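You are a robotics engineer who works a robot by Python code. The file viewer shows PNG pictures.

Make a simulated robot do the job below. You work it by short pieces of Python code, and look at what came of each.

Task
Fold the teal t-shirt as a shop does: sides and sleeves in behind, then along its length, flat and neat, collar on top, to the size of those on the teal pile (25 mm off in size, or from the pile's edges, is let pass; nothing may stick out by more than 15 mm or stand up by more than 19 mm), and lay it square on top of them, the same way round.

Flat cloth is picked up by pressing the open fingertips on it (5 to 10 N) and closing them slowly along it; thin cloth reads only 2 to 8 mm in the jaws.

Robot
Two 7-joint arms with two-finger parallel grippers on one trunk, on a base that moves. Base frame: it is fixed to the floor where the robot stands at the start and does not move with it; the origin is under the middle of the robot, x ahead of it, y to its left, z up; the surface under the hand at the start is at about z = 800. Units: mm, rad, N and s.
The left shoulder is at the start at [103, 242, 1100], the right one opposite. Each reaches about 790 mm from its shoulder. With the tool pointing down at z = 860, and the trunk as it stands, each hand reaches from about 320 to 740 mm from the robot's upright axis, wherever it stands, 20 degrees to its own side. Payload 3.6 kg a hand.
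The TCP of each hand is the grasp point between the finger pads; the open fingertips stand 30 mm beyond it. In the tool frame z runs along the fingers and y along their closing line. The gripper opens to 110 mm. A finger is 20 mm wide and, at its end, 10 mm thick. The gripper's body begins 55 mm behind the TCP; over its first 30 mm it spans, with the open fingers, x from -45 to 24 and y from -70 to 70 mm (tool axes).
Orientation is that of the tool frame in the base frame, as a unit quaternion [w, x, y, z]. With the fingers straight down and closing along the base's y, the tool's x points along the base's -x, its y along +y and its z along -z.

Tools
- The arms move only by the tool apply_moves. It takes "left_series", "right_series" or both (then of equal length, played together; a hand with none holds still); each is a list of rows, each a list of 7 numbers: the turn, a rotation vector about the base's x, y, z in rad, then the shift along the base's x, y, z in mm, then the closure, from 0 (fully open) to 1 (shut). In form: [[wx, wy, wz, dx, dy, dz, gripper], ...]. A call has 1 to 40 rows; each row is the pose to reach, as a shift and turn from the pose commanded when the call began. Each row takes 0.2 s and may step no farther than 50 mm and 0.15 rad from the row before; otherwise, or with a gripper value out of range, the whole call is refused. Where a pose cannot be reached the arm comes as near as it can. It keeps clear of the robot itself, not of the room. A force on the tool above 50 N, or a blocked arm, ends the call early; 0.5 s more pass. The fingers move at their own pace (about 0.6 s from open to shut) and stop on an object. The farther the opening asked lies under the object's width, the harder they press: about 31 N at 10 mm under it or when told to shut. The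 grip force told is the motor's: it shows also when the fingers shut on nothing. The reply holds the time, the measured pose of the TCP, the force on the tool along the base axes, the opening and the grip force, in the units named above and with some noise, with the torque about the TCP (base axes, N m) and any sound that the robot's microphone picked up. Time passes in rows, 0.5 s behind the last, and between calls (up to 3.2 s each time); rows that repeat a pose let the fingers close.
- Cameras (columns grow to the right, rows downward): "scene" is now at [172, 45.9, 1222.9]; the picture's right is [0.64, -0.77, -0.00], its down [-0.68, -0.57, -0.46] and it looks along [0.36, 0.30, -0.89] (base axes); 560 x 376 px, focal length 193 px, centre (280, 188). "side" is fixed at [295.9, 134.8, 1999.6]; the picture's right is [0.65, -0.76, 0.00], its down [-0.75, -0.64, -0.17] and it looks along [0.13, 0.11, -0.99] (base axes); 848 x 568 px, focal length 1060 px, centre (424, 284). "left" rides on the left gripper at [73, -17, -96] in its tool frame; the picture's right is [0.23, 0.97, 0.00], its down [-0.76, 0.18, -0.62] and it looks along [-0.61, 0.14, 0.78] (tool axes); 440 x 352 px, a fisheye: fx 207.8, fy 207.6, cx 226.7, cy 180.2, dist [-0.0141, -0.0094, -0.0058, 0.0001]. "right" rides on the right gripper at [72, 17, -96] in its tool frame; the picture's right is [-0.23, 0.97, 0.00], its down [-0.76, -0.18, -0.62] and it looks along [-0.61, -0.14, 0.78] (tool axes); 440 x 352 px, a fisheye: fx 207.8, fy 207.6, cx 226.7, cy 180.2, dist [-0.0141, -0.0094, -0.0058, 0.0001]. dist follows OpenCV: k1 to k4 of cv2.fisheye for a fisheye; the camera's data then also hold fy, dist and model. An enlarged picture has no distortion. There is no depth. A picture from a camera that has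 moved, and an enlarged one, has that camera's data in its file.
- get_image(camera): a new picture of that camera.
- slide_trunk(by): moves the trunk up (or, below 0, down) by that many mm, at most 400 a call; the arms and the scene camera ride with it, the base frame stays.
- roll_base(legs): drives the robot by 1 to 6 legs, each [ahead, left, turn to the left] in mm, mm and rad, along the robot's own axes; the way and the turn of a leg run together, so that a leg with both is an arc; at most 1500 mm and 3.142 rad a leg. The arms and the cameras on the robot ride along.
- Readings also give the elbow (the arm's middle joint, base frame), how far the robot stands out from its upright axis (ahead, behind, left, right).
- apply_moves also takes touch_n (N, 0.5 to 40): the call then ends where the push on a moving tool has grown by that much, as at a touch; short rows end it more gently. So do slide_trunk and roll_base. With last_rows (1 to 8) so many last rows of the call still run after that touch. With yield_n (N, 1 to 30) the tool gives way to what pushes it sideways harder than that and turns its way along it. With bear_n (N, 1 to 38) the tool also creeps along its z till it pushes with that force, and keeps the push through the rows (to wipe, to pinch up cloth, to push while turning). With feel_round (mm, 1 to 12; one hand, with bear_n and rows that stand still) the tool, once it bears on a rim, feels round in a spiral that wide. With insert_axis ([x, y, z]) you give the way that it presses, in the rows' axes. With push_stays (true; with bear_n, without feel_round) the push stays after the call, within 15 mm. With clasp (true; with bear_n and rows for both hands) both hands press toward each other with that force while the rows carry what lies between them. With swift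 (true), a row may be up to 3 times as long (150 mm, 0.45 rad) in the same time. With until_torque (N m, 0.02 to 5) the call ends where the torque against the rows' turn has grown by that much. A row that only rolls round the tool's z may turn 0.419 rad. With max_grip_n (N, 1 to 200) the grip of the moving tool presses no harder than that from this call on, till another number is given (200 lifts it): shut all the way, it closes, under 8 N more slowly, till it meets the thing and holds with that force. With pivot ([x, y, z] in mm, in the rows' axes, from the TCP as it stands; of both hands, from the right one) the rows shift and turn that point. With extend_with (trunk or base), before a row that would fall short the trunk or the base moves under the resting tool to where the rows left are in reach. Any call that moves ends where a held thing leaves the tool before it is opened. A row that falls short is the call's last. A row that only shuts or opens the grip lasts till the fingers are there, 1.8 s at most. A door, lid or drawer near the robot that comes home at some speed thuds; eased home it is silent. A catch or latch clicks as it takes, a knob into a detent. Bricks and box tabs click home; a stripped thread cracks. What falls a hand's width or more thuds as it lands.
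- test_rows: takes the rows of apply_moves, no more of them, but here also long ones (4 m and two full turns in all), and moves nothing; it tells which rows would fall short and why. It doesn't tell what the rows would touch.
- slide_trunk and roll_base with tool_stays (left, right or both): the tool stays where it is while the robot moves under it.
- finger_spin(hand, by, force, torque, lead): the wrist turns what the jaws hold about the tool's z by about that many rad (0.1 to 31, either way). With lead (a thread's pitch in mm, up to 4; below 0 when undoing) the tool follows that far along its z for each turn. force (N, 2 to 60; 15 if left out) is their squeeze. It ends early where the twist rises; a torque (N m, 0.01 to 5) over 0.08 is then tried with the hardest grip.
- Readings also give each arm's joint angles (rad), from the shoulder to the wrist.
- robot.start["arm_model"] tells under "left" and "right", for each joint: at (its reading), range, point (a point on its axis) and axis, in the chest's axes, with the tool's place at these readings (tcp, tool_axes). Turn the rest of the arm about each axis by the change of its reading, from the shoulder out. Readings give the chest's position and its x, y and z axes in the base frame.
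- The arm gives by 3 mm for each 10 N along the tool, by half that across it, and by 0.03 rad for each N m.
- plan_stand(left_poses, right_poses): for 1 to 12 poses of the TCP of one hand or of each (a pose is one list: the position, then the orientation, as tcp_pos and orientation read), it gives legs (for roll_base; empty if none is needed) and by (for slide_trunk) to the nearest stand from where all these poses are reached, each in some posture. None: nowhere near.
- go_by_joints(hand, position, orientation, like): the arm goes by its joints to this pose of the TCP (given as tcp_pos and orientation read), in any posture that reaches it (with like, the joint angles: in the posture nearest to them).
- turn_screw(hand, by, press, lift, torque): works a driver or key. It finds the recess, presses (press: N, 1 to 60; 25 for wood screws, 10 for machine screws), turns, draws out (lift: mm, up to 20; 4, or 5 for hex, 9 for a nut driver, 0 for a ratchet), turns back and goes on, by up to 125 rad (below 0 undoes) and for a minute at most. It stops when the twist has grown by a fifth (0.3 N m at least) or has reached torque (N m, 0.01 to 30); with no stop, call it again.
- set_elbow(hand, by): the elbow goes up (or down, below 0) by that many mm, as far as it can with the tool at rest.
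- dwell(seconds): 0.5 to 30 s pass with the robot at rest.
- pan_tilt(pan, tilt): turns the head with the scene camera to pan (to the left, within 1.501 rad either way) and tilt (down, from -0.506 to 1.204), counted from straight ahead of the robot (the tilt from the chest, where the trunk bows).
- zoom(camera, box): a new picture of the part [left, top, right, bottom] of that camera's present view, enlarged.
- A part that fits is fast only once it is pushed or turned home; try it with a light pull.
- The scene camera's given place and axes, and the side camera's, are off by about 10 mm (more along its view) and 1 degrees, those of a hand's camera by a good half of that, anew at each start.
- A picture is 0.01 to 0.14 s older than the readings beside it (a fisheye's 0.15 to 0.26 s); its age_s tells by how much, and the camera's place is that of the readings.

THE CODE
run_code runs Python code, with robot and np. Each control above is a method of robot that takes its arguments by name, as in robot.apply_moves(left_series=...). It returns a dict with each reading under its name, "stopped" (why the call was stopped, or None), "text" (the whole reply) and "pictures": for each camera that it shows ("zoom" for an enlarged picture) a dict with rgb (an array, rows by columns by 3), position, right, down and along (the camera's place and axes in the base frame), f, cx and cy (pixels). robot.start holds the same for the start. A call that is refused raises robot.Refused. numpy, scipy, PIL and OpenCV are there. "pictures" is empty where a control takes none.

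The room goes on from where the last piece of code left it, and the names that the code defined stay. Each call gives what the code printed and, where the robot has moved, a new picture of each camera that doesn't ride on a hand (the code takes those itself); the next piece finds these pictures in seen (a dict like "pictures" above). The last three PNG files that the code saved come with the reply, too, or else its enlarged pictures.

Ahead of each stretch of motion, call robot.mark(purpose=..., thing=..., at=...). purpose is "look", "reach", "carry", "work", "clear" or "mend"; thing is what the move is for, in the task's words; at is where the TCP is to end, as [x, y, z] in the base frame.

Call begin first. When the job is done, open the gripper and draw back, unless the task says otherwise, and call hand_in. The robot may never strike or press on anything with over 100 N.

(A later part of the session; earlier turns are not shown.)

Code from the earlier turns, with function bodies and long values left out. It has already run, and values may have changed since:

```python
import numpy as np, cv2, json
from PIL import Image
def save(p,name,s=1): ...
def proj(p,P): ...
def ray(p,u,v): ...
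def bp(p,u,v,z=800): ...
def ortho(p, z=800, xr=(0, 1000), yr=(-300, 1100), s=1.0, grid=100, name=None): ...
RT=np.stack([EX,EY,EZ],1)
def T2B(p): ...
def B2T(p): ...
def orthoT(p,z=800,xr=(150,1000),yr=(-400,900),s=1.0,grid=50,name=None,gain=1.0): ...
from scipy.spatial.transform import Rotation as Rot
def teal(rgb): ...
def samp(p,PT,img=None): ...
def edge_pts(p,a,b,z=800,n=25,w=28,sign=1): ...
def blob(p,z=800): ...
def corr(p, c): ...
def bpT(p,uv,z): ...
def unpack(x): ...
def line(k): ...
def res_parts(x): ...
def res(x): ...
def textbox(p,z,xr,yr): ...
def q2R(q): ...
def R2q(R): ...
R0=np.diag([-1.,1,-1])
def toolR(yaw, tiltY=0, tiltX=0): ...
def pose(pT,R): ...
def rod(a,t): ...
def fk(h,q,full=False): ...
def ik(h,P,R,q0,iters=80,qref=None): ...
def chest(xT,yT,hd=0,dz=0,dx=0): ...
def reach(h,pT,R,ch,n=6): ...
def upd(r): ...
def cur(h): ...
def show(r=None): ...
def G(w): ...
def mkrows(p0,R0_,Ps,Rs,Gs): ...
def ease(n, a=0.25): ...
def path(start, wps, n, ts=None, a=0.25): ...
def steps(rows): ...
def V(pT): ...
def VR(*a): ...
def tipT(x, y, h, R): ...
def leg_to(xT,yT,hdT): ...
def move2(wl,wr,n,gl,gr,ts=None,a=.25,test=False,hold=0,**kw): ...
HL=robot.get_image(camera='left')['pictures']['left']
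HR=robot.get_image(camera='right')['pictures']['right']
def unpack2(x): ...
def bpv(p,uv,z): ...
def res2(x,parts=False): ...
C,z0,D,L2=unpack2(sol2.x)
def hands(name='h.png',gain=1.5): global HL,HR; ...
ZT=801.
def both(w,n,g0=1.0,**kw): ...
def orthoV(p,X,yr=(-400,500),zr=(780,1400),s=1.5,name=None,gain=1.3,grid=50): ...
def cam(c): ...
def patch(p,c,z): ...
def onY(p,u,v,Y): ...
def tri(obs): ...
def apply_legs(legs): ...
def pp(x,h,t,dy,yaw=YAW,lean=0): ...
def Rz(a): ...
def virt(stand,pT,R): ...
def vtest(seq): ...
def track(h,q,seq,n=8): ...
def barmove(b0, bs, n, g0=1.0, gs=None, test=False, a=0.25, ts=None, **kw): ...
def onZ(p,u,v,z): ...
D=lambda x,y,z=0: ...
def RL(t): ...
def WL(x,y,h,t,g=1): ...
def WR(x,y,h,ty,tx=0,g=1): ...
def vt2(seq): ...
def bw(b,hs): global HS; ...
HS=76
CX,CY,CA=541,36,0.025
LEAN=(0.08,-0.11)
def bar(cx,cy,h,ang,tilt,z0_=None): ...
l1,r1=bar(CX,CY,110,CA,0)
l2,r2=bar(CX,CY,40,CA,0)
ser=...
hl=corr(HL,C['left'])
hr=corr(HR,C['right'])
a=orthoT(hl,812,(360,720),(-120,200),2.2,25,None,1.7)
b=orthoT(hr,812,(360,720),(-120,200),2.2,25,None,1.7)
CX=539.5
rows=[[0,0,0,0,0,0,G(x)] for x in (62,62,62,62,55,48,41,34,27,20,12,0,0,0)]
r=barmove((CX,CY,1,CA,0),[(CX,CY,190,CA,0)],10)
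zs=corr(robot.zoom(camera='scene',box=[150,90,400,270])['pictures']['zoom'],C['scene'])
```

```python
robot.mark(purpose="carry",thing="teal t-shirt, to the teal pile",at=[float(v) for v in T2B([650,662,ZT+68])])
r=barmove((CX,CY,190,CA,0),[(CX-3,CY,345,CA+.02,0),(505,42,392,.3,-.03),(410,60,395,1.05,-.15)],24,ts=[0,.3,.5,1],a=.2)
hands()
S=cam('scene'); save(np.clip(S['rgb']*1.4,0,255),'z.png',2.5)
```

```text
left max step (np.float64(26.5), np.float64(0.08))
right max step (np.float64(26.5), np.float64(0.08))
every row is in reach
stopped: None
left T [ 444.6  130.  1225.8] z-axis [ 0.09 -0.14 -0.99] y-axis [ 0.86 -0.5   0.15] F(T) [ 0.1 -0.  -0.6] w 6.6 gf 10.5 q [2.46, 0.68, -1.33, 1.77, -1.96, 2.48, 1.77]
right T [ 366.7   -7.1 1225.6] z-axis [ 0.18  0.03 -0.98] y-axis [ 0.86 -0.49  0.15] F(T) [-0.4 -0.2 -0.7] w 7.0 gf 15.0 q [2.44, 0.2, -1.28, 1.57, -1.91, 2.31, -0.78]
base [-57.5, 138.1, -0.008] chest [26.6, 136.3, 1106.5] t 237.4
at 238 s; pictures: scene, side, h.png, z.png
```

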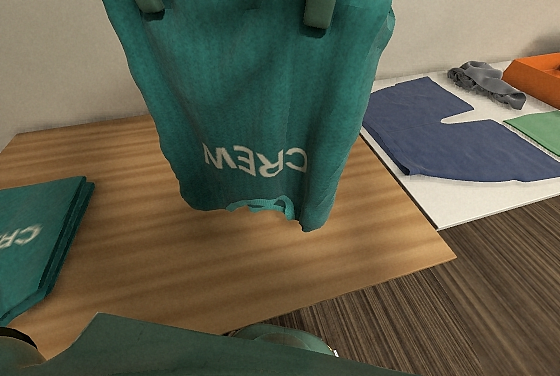

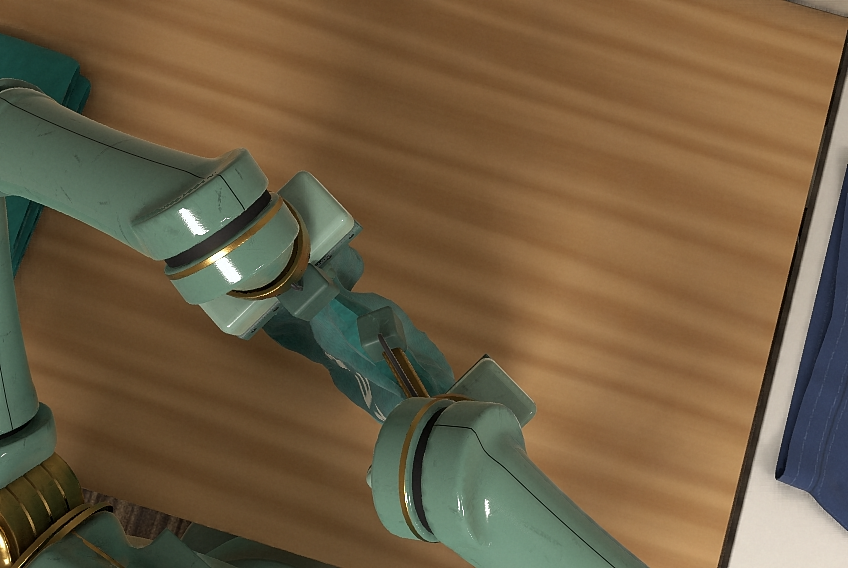

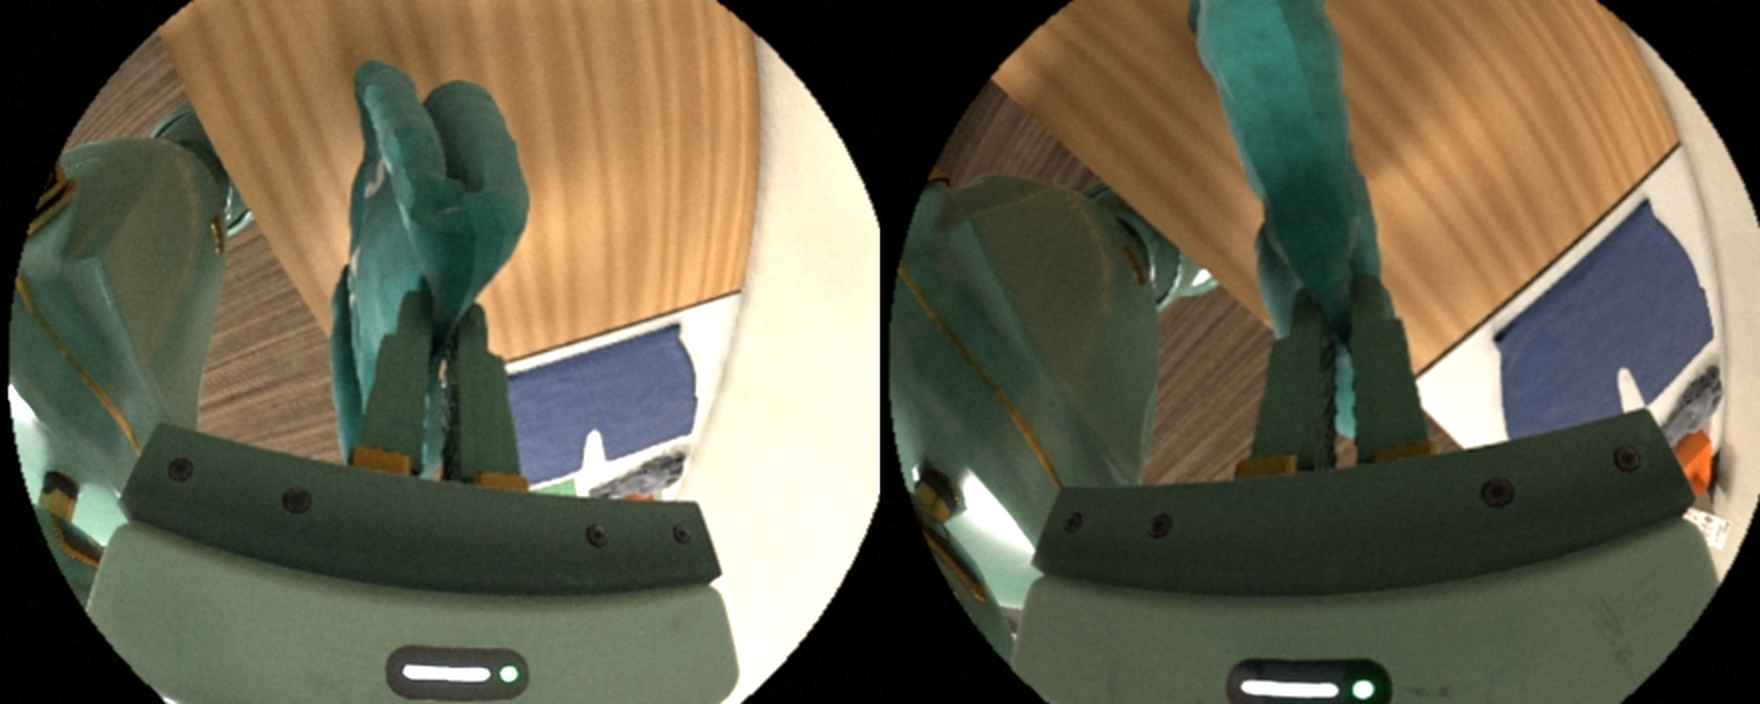

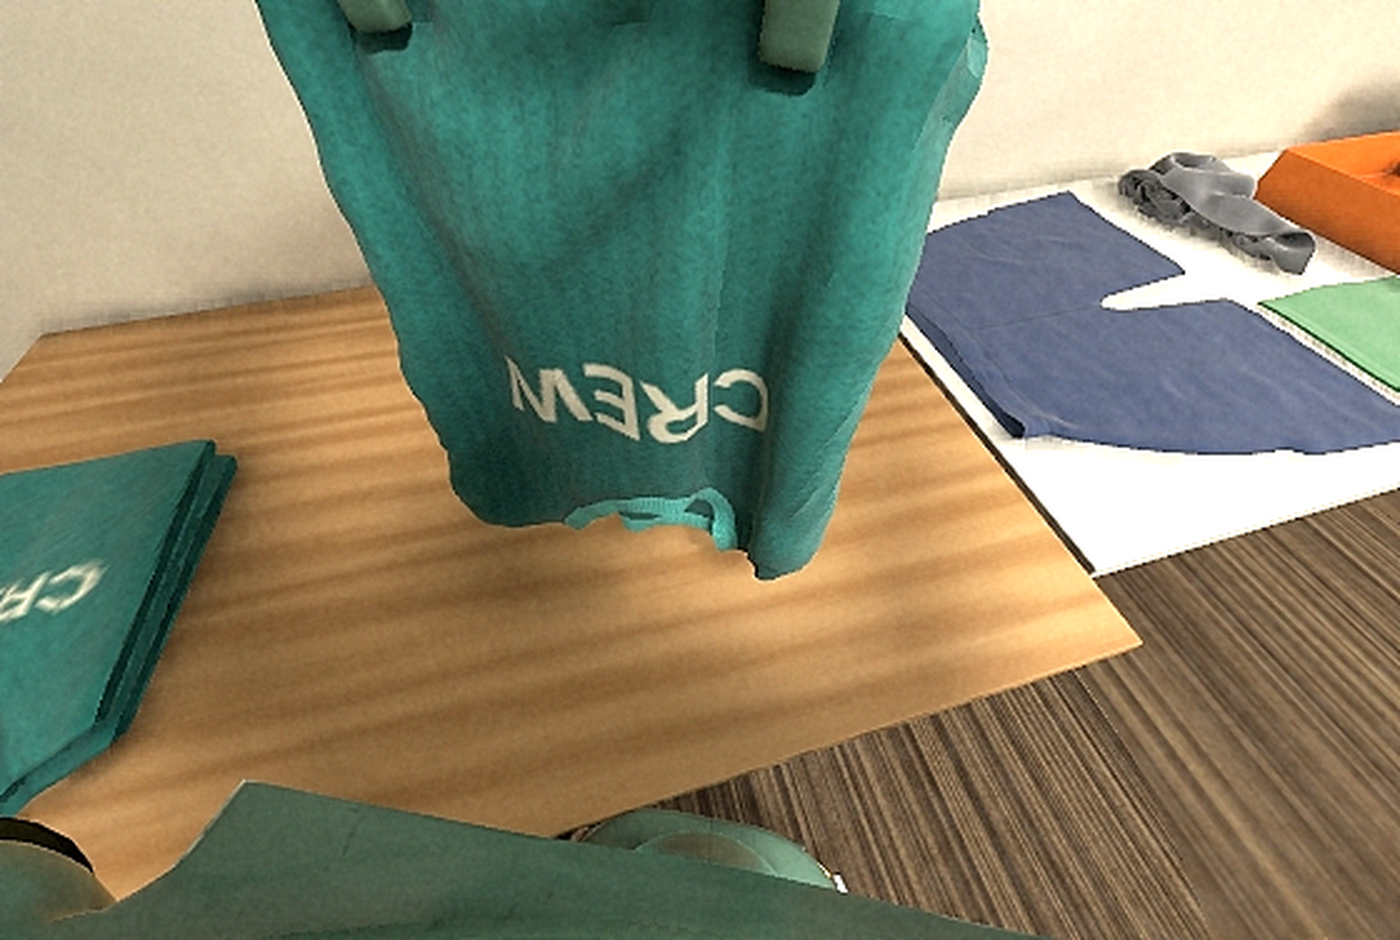

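```python
def orthoP(p,c,ang,off,ur=(-220,220),zr=(800,1260),s=2,gain=1.5):
    u_=np.array([np.cos(ang),np.sin(ang),0]); n_=np.array([np.sin(ang),-np.cos(ang),0])
    H=int((zr[1]-zr[0])*s); W=int((ur[1]-ur[0])*s)
    Z,U=np.meshgrid(zr[1]-(np.arange(H)+.5)/s, ur[1]-(np.arange(W)+.5)/s, indexing='ij')
    P=np.array([c[0],c[1],0])+off*n_+U[...,None]*u_+Z[...,None]*np.array([0,0,1.])
    u,v=proj(p,P@RT.T)
    im=np.clip(cv2.remap(np.ascontiguousarray(p['rgb']),(u-.5).astype(np.float32),(v-.5).astype(np.float32),cv2.INTER_CUBIC)*gain,0,255).astype(np.uint8); ov=im.copy()
    for z in range(zr[0],zr[1],25): r=int((zr[1]-z)*s); cv2.line(ov,(0,r),(W,r),(255,255,0),1)
    for y in range(-200,201,25): c_=int((ur[1]-y)*s); cv2.line(ov,(c_,0),(c_,H),(255,255,0),1)
    im=cv2.addWeighted(im,.8,ov,.2,0)
    for z in range(zr[0],zr[1],50): cv2.putText(im,str(z),(2,int((zr[1]-z)*s)-2),0,.4,(255,255,255),1)
    for y in range(-200,201,50): cv2.putText(im,str(y),(int((ur[1]-y)*s)+2,12),0,.4,(255,255,255),1)
    return im
zs=corr(robot.zoom(camera='scene',box=[90,0,410,245])['pictures']['zoom'],C['scene'])
Image.fromarray(orthoP(zs,(410,60),1.05,-20)).save('o.png')
z1=corr(robot.zoom(camera='scene',box=[160,130,350,245])['pictures']['zoom'],C['scene']); save(np.clip(z1['rgb']*1.7,0,255),'z.png',2.2)
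zl=corr(robot.zoom(camera='left',box=[130,20,300,250])['pictures']['zoom'],C['left']); z2=corr(robot.zoom(camera='side',box=[240,220,480,450])['pictures']['zoom'],C['side'])
a=cv2.resize(np.clip(zl['rgb']*1.7,0,255).astype(np.uint8),(880,880)); b=cv2.resize(np.clip(z2['rgb']*1.9,0,255).astype(np.uint8),(int(848*880/568),880))[:,200:1100]
Image.fromarray(np.hstack([a,b])).save('z2.png')
```

```text
at 238 s; pictures: o.png, z.png, z2.png
```

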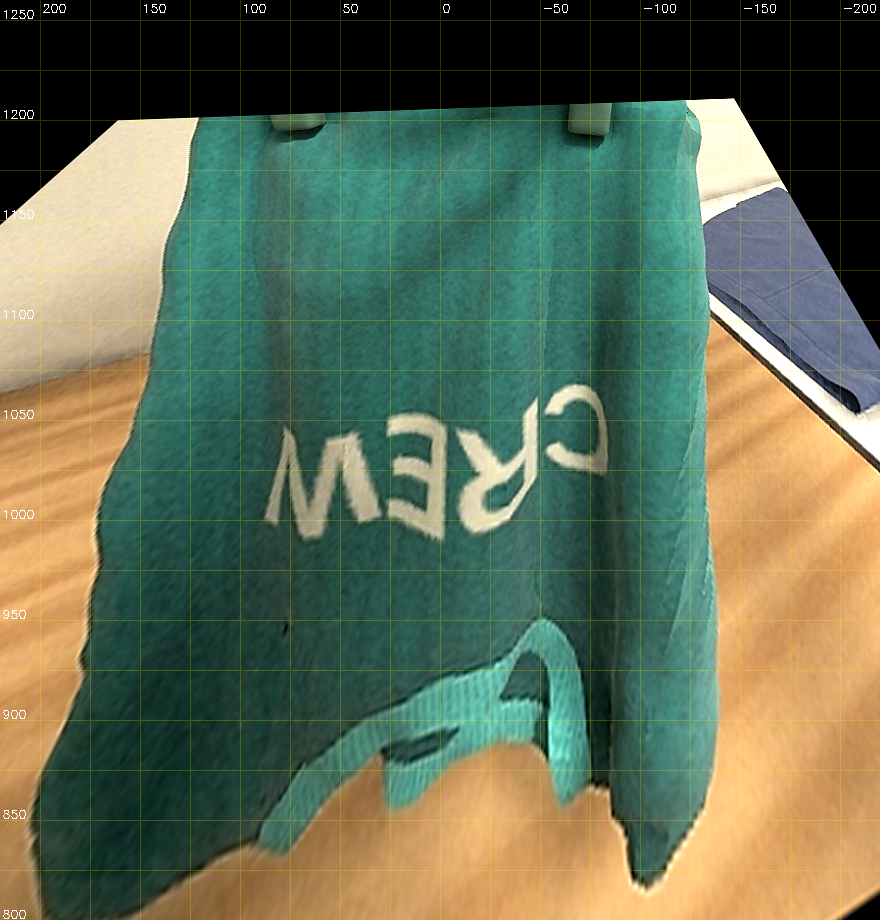

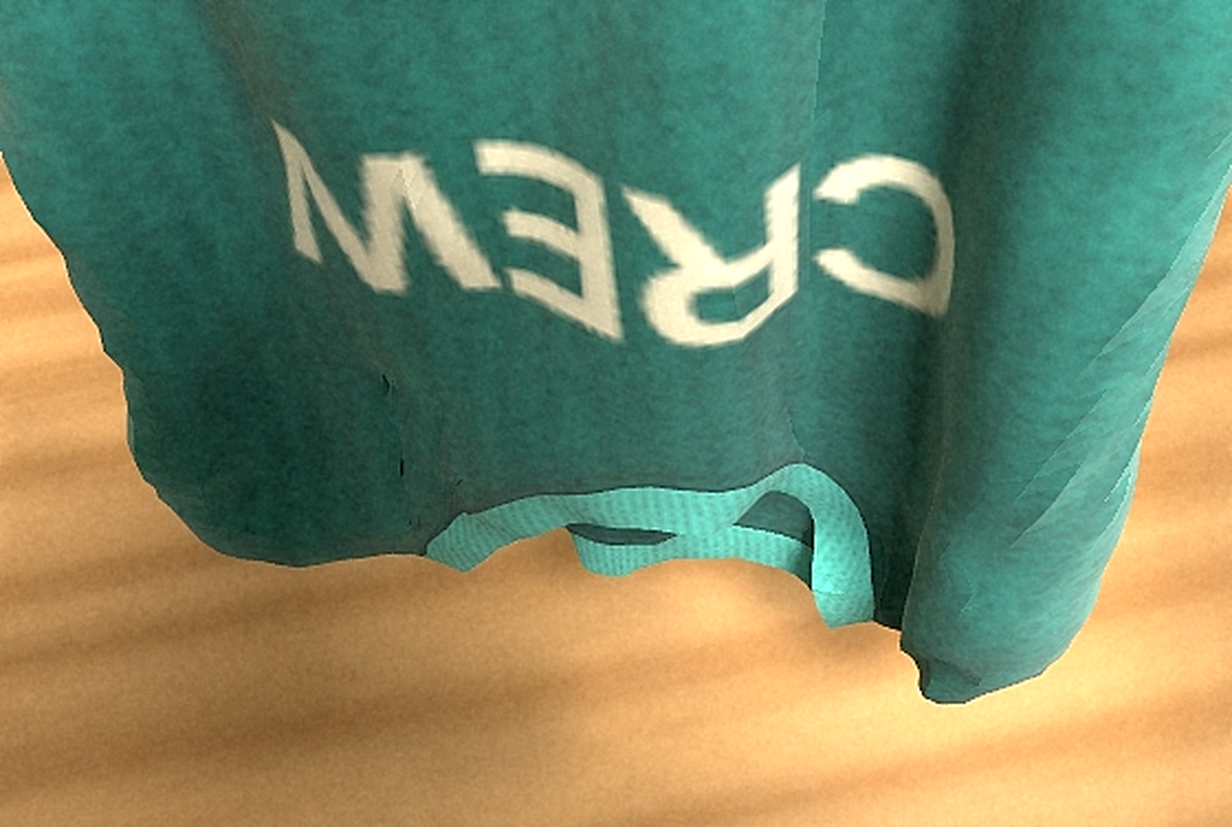

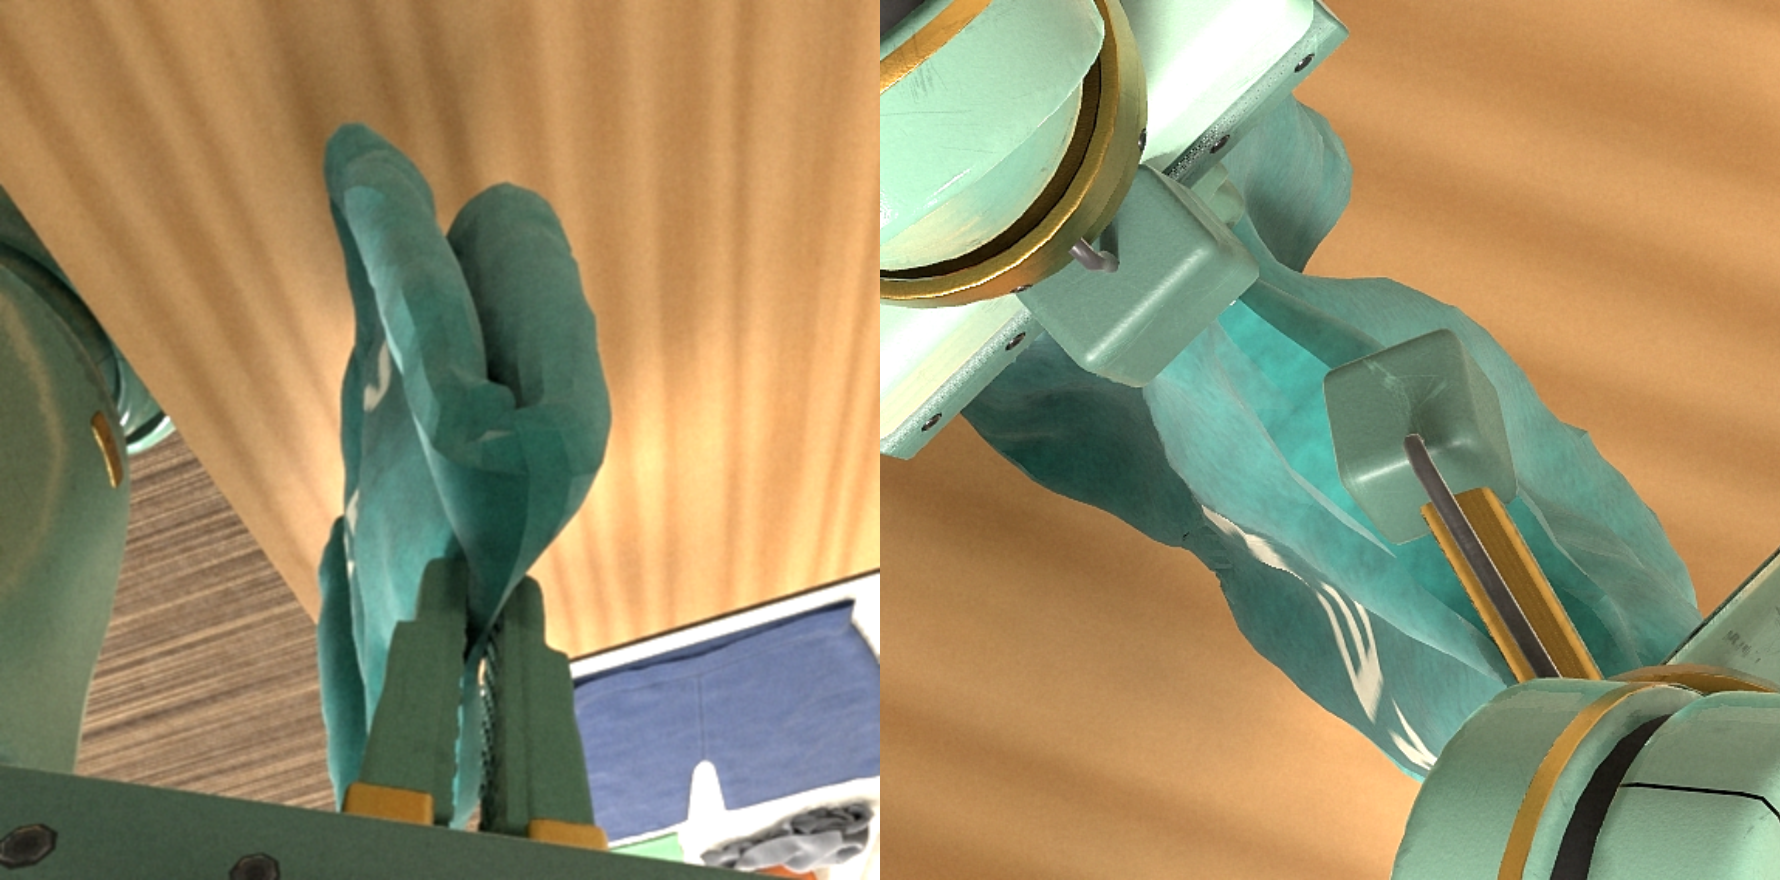

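```python
SB0=(-130,550,0.1); SB=(2,556,0.1); PY=664; H2=np.pi/2
def bw2(b): l,r_=bar(*b); return (l[0],l[1],1),(r_[0],r_[1],1)
seq=[(SB0,*bw2(b)) for b in [(270,675,395,H2,-.15),(255,PY,352,H2,-.15),(295,PY,312,H2,-.15),(370,PY,285,H2,-.15),(450,PY,225,H2,-.1)]]
seq+=[(SB,*bw2(b)) for b in [(450,PY,225,H2,-.1),(550,PY,130,H2,0),(615,PY,68,H2,.08),(650,PY,38,H2,.15),(662,PY,70,H2,.15)]]
print(vt2(seq))
lg=leg_to(*SB0); print(lg)
r=robot.roll_base(legs=[lg]); show(r)
hands()
```

```text
left hand would fall short: row 10 (row 10: the arm is stretched; short by 34.0 mm and 0.0 rad; the last pose is in reach with the trunk moved by -50.0 mm; with extend_with the robot looks for a place from which the rows are in reach)
right hand would fall short: row 10 (row 10: the arm is stretched; short by 33.0 mm and 0.0 rad; the last pose is in reach with the trunk moved by -50.0 mm; with extend_with the robot looks for a place from which the rows are in reach)
[-195.07055426527486, 378.9890316049792, 0.5146617157146788]
stopped: None
left T [ 266.4  756.8 1225.9] z-axis [ 0.15 -0.08 -0.99] y-axis [ 0.99 -0.01  0.15] F(T) [ 0.2 -0.1 -0.6] w 6.6 gf 11.1 q [2.46, 0.68, -1.33, 1.77, -1.96, 2.48, 1.77]
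right T [ 266.2  599.1 1226. ] z-axis [ 0.15  0.11 -0.98] y-axis [ 0.99 -0.01  0.15] F(T) [-0.  -0.3 -0.7] w 6.6 gf 15.0 q [2.44, 0.2, -1.28, 1.57, -1.91, 2.31, -0.78]
base [-332.4, 458.2, 0.505] chest [-264.1, 500.4, 1106.7] t 241.6
at 242 s; pictures: scene, side, h.png
```

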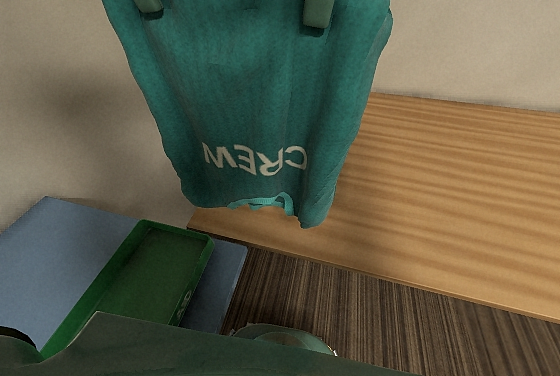

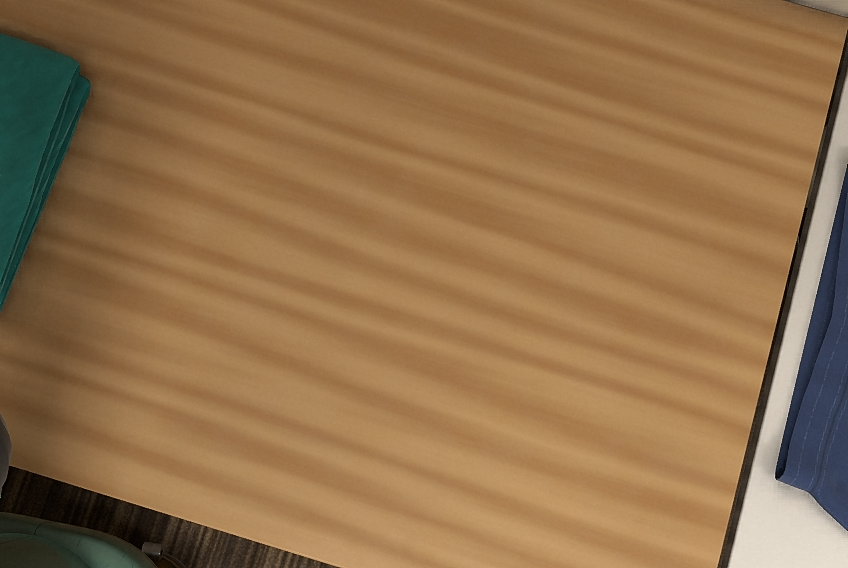

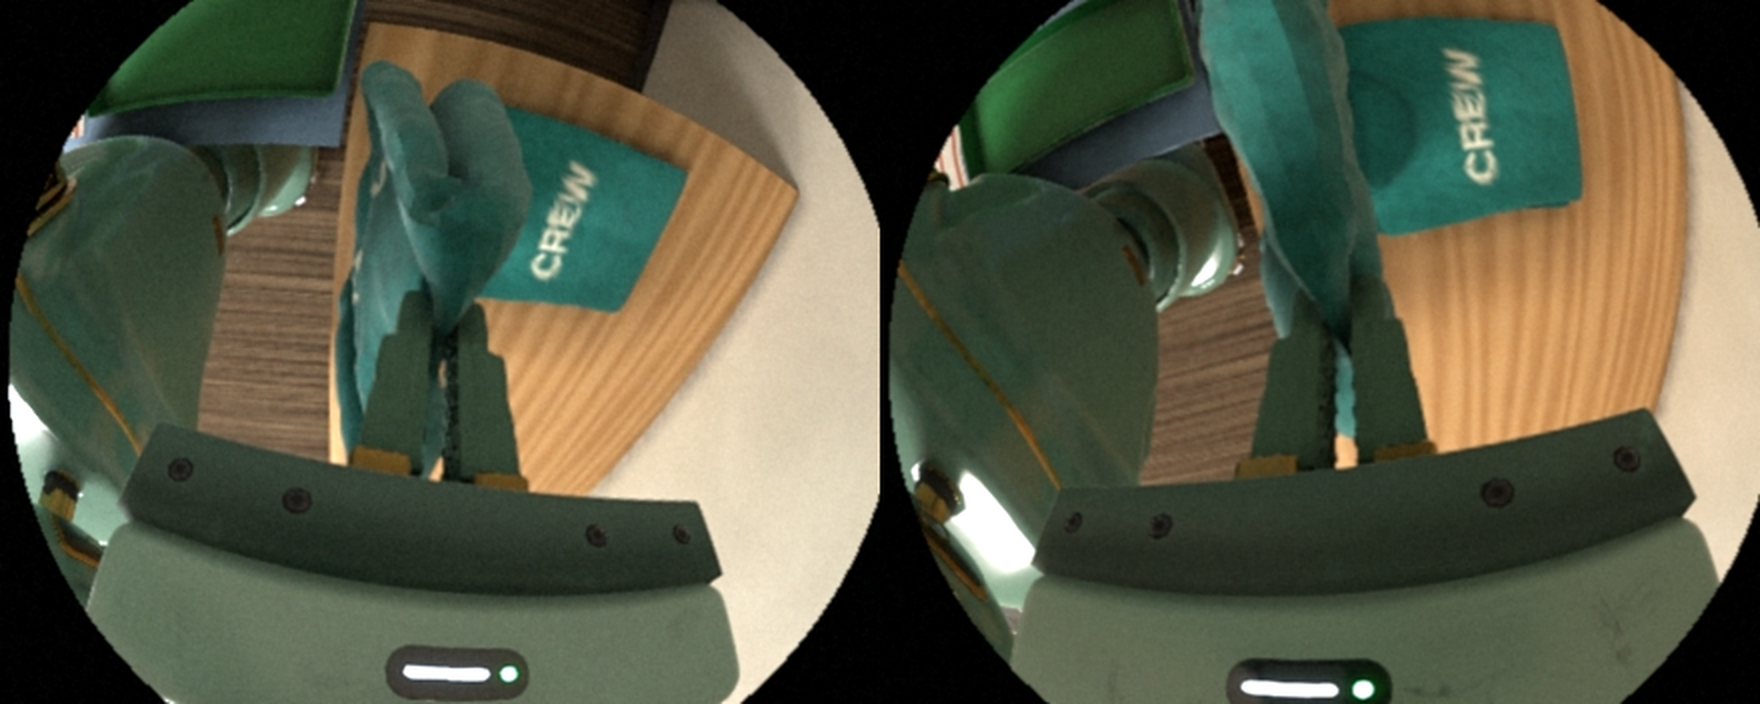

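```python
zl=corr(robot.zoom(camera='left',box=[190,30,370,180])['pictures']['zoom'],C['left']); zr=corr(robot.zoom(camera='right',box=[200,0,370,140])['pictures']['zoom'],C['right'])
a=orthoT(zl,825,(280,720),(480,850),2.2,25,None,1.6); b=orthoT(zr,825,(280,720),(480,850),2.2,25,None,1.6)
Image.fromarray(np.hstack([a,b])).save('o.png')
hl=corr(HL,C['left']); S=cam('scene')
# left extreme of the collar half: scene (184,200) against left camera
print([tri([(S,u,v),(hl,189,31)]) for u,v in [(181,193),(184,201),(190,207),(174,175)]])
print([B2T(bp(hl,u,v,900)).round() for u,v in [(189,31),(232,40),(262,75)]])
```

```text
[(array([225.2, 825.2, 930.7]), np.float64(4.9)), (array([222.6, 825.1, 908. ]), np.float64(7.1)), (array([222.8, 823.2, 883.2]), np.float64(6.0)), (array([230.2, 825.2, 976.2]), np.float64(0.6))]
[array([228., 821., 900.]), array([311., 816., 900.]), array([388., 757., 900.])]
at 243 s; pictures: o.png
```

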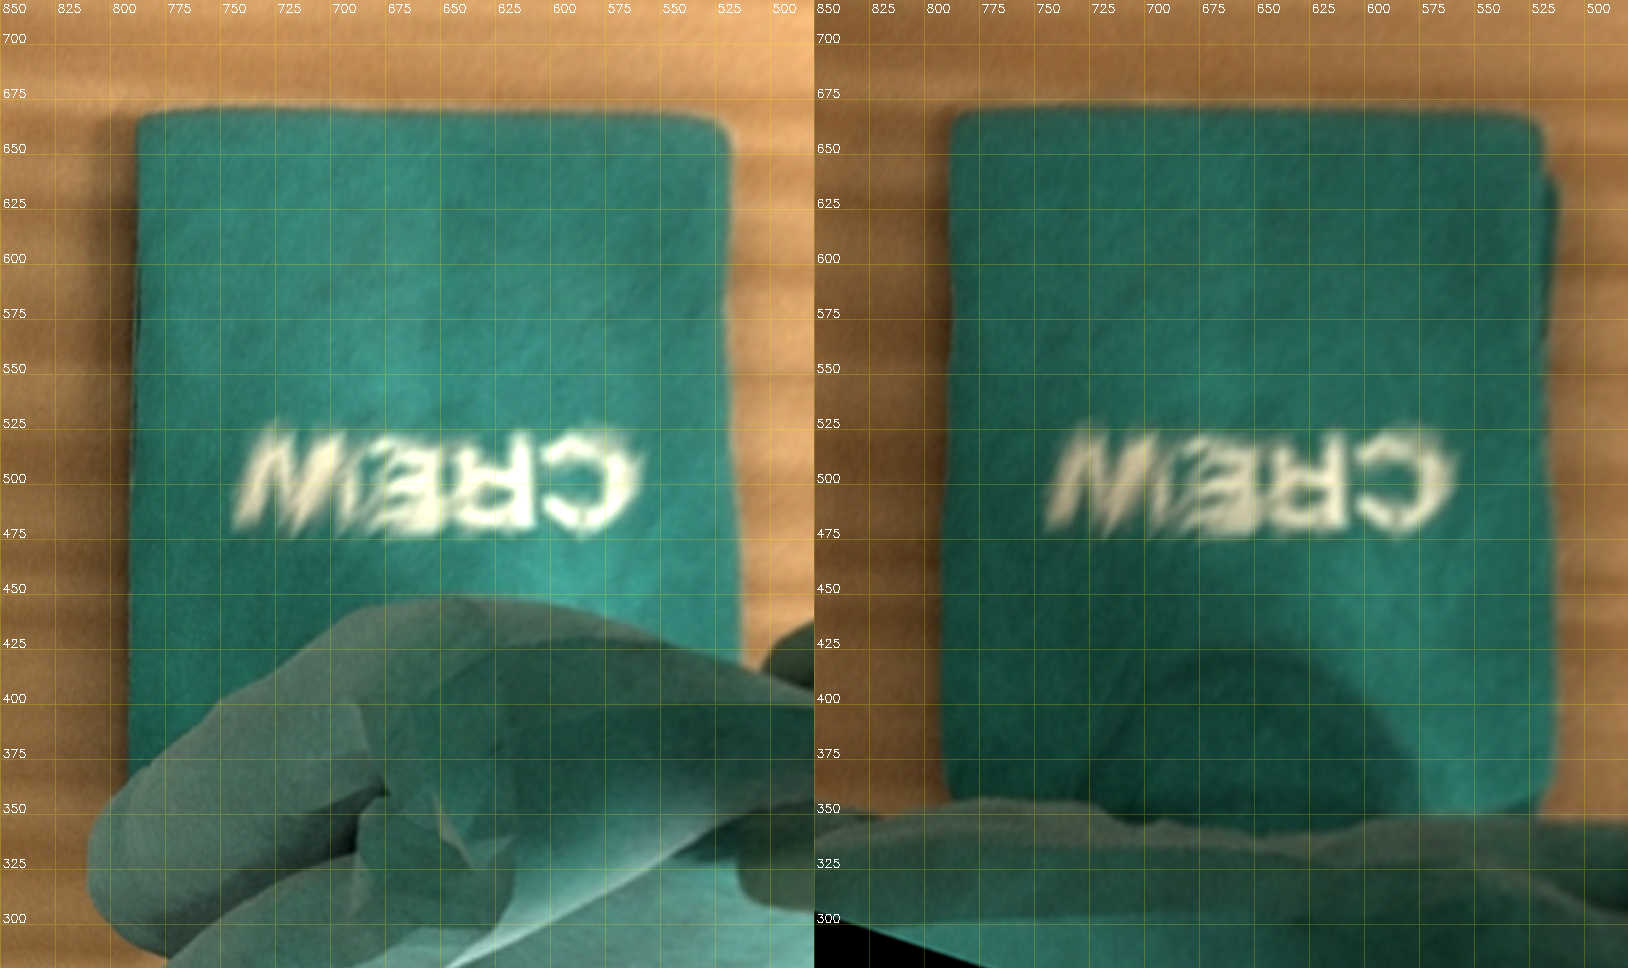

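```python
PY=652
pl=B2T(cur('left')[0]); pr=B2T(cur('right')[0]); c=(pl+pr)/2
r=barmove((c[0]+4.5,c[1],395,H2,-.15),[(262,PY+3,368,H2,-.15),(268,PY,340,H2,-.15),(302,PY,312,H2,-.15),(375,PY,284,H2,-.15),(440,PY,236,H2,-.12)],20,a=.2)
hands()
zs=corr(robot.zoom(camera='scene',box=[90,20,410,260])['pictures']['zoom'],C['scene']); save(np.clip(zs['rgb']*1.6,0,255),'z.png',2.5)
```

```text
left max step (np.float64(17.0), np.float64(0.014))
right max step (np.float64(17.0), np.float64(0.009))
every row is in reach
stopped: None
left T [ 436.6  729.6 1066.5] z-axis [ 0.12 -0.08 -0.99] y-axis [ 0.99 -0.    0.12] F(T) [-0.2  0.1  0. ] w 6.6 gf 10.5 q [2.05, 0.46, -1.46, 1.44, -2.12, 2.08, 1.76]
right T [ 436.   572.1 1066.1] z-axis [ 0.13  0.11 -0.99] y-axis [ 0.99 -0.    0.13] F(T) [-0.1 -0.6 -0.4] w 6.6 gf 14.5 q [2.09, 0.29, -1.49, 1.41, -2.07, 1.99, -0.99]
base [-332.4, 458.2, 0.505] chest [-263.7, 500.1, 1106.9] t 247.8
at 249 s; pictures: scene, side, h.png, z.png
```

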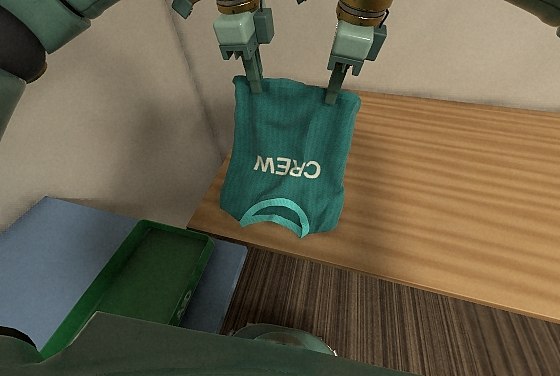

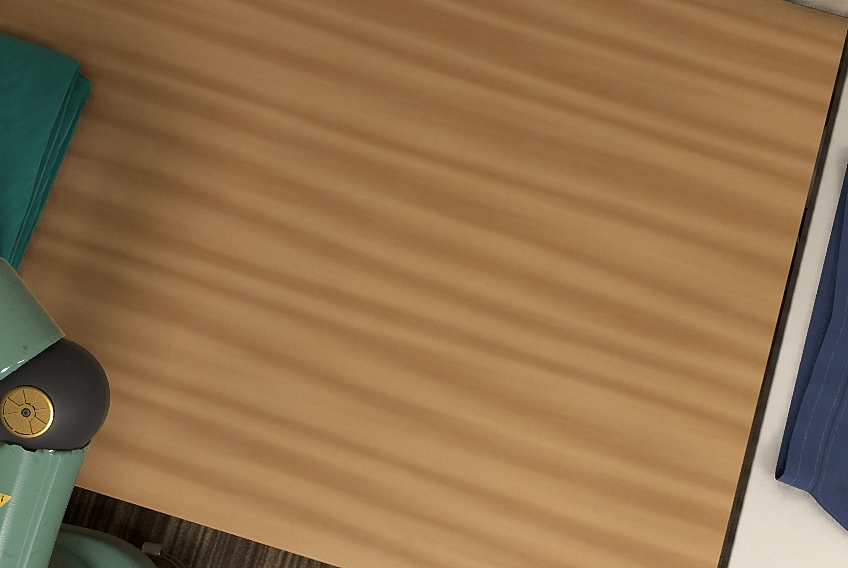

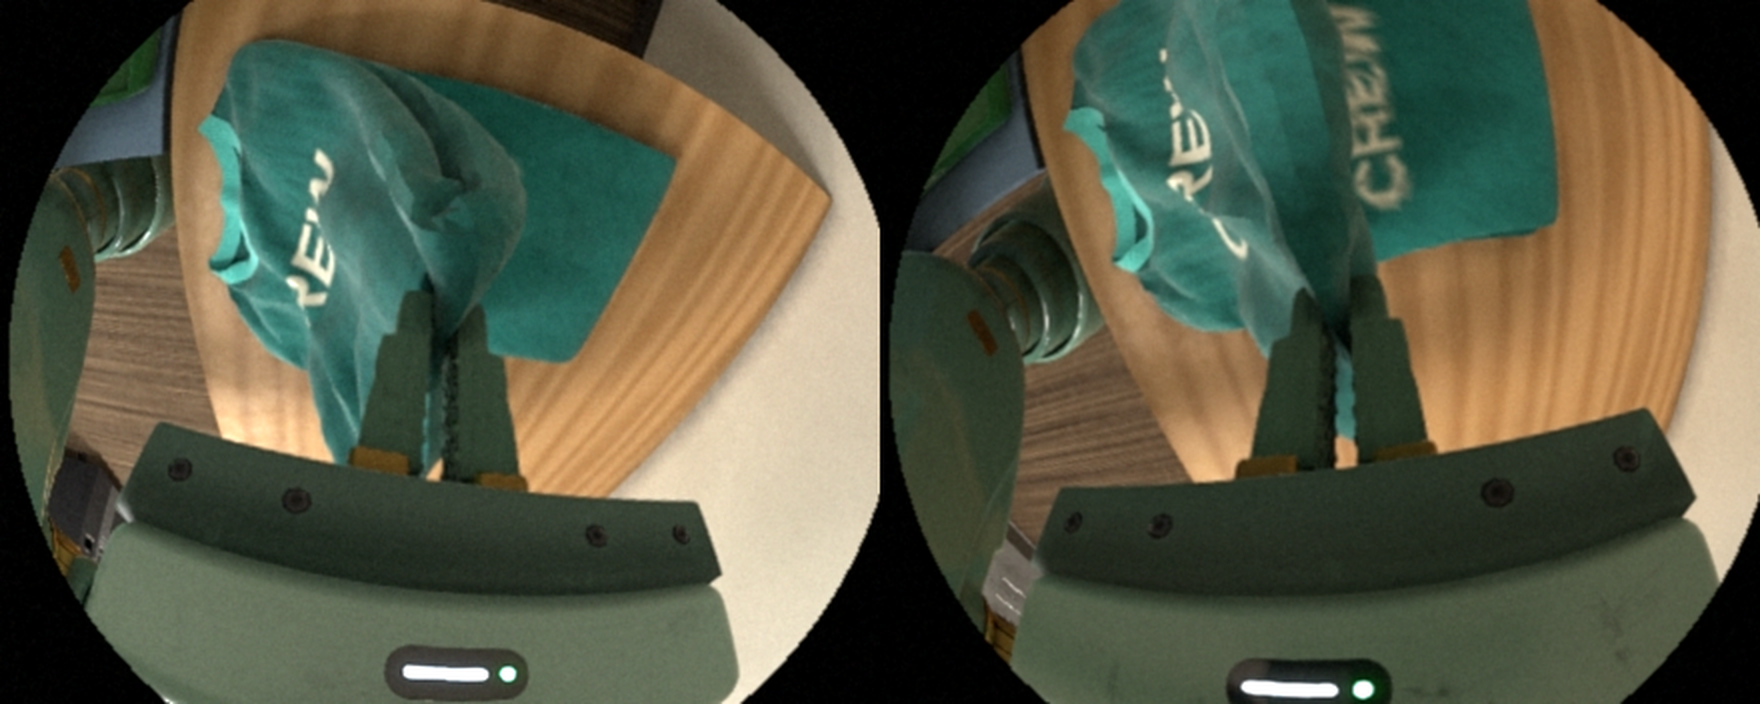

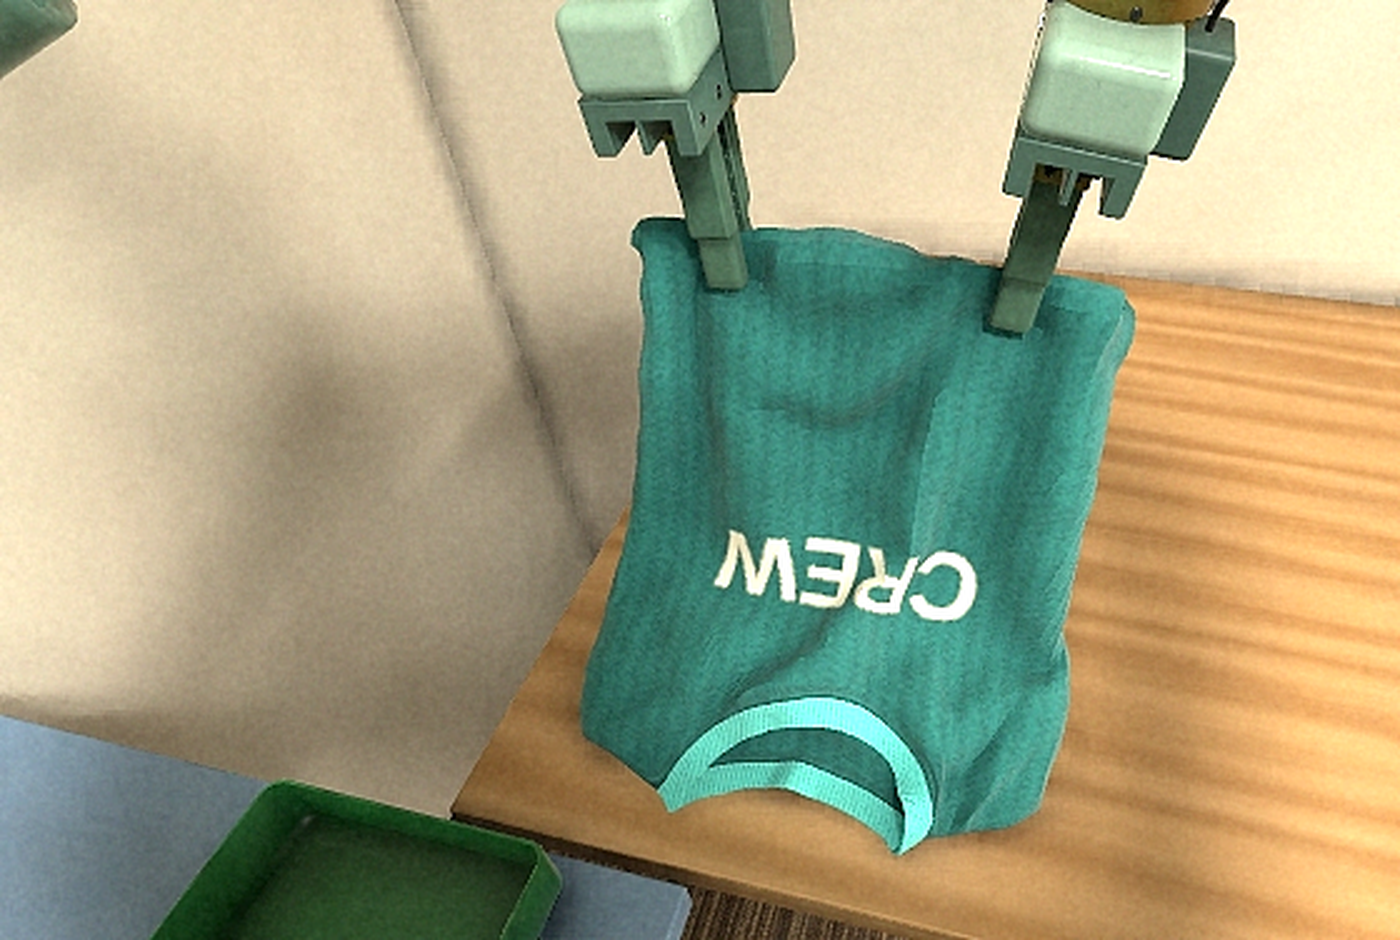

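```python
SB=(2,554,0.1)
r=robot.roll_base(legs=[leg_to(*SB)],tool_stays="both"); show(r)
hands()
hl=corr(HL,C['left']); hr=corr(HR,C['right']); S=cam('scene')
zs=corr(robot.zoom(camera='scene',box=[100,100,400,376])['pictures']['zoom'],C['scene'])
a=orthoT(hl,825,(200,720),(470,850),1.6,25,None,1.6); b=orthoT(hr,825,(200,720),(470,850),1.6,25,None,1.6); c_=orthoT(zs,825,(200,720),(470,850),1.6,25,None,1.6)
Image.fromarray(np.hstack([a,b,c_])).save('o.png')
```

```text
stopped: None
left T [ 435.3  729.7 1067. ] z-axis [ 0.12 -0.08 -0.99] y-axis [ 0.99 -0.    0.12] F(T) [ 0.1 -0.  -0.1] w 6.6 gf 10.5 q [2.04, 0.66, -1.33, 1.99, -2.08, 2.15, 2.1]
right T [ 435.2  572.1 1066.6] z-axis [ 0.12  0.11 -0.99] y-axis [ 0.99 -0.    0.12] F(T) [-0.1 -0.4 -0.4] w 6.6 gf 14.4 q [2.07, 0.37, -1.36, 1.9, -2.05, 2.06, -0.6]
base [-223.0, 507.4, 0.506] chest [-149.6, 550.8, 1105.9] t 252.2
at 253 s; pictures: scene, side, h.png, o.png
```

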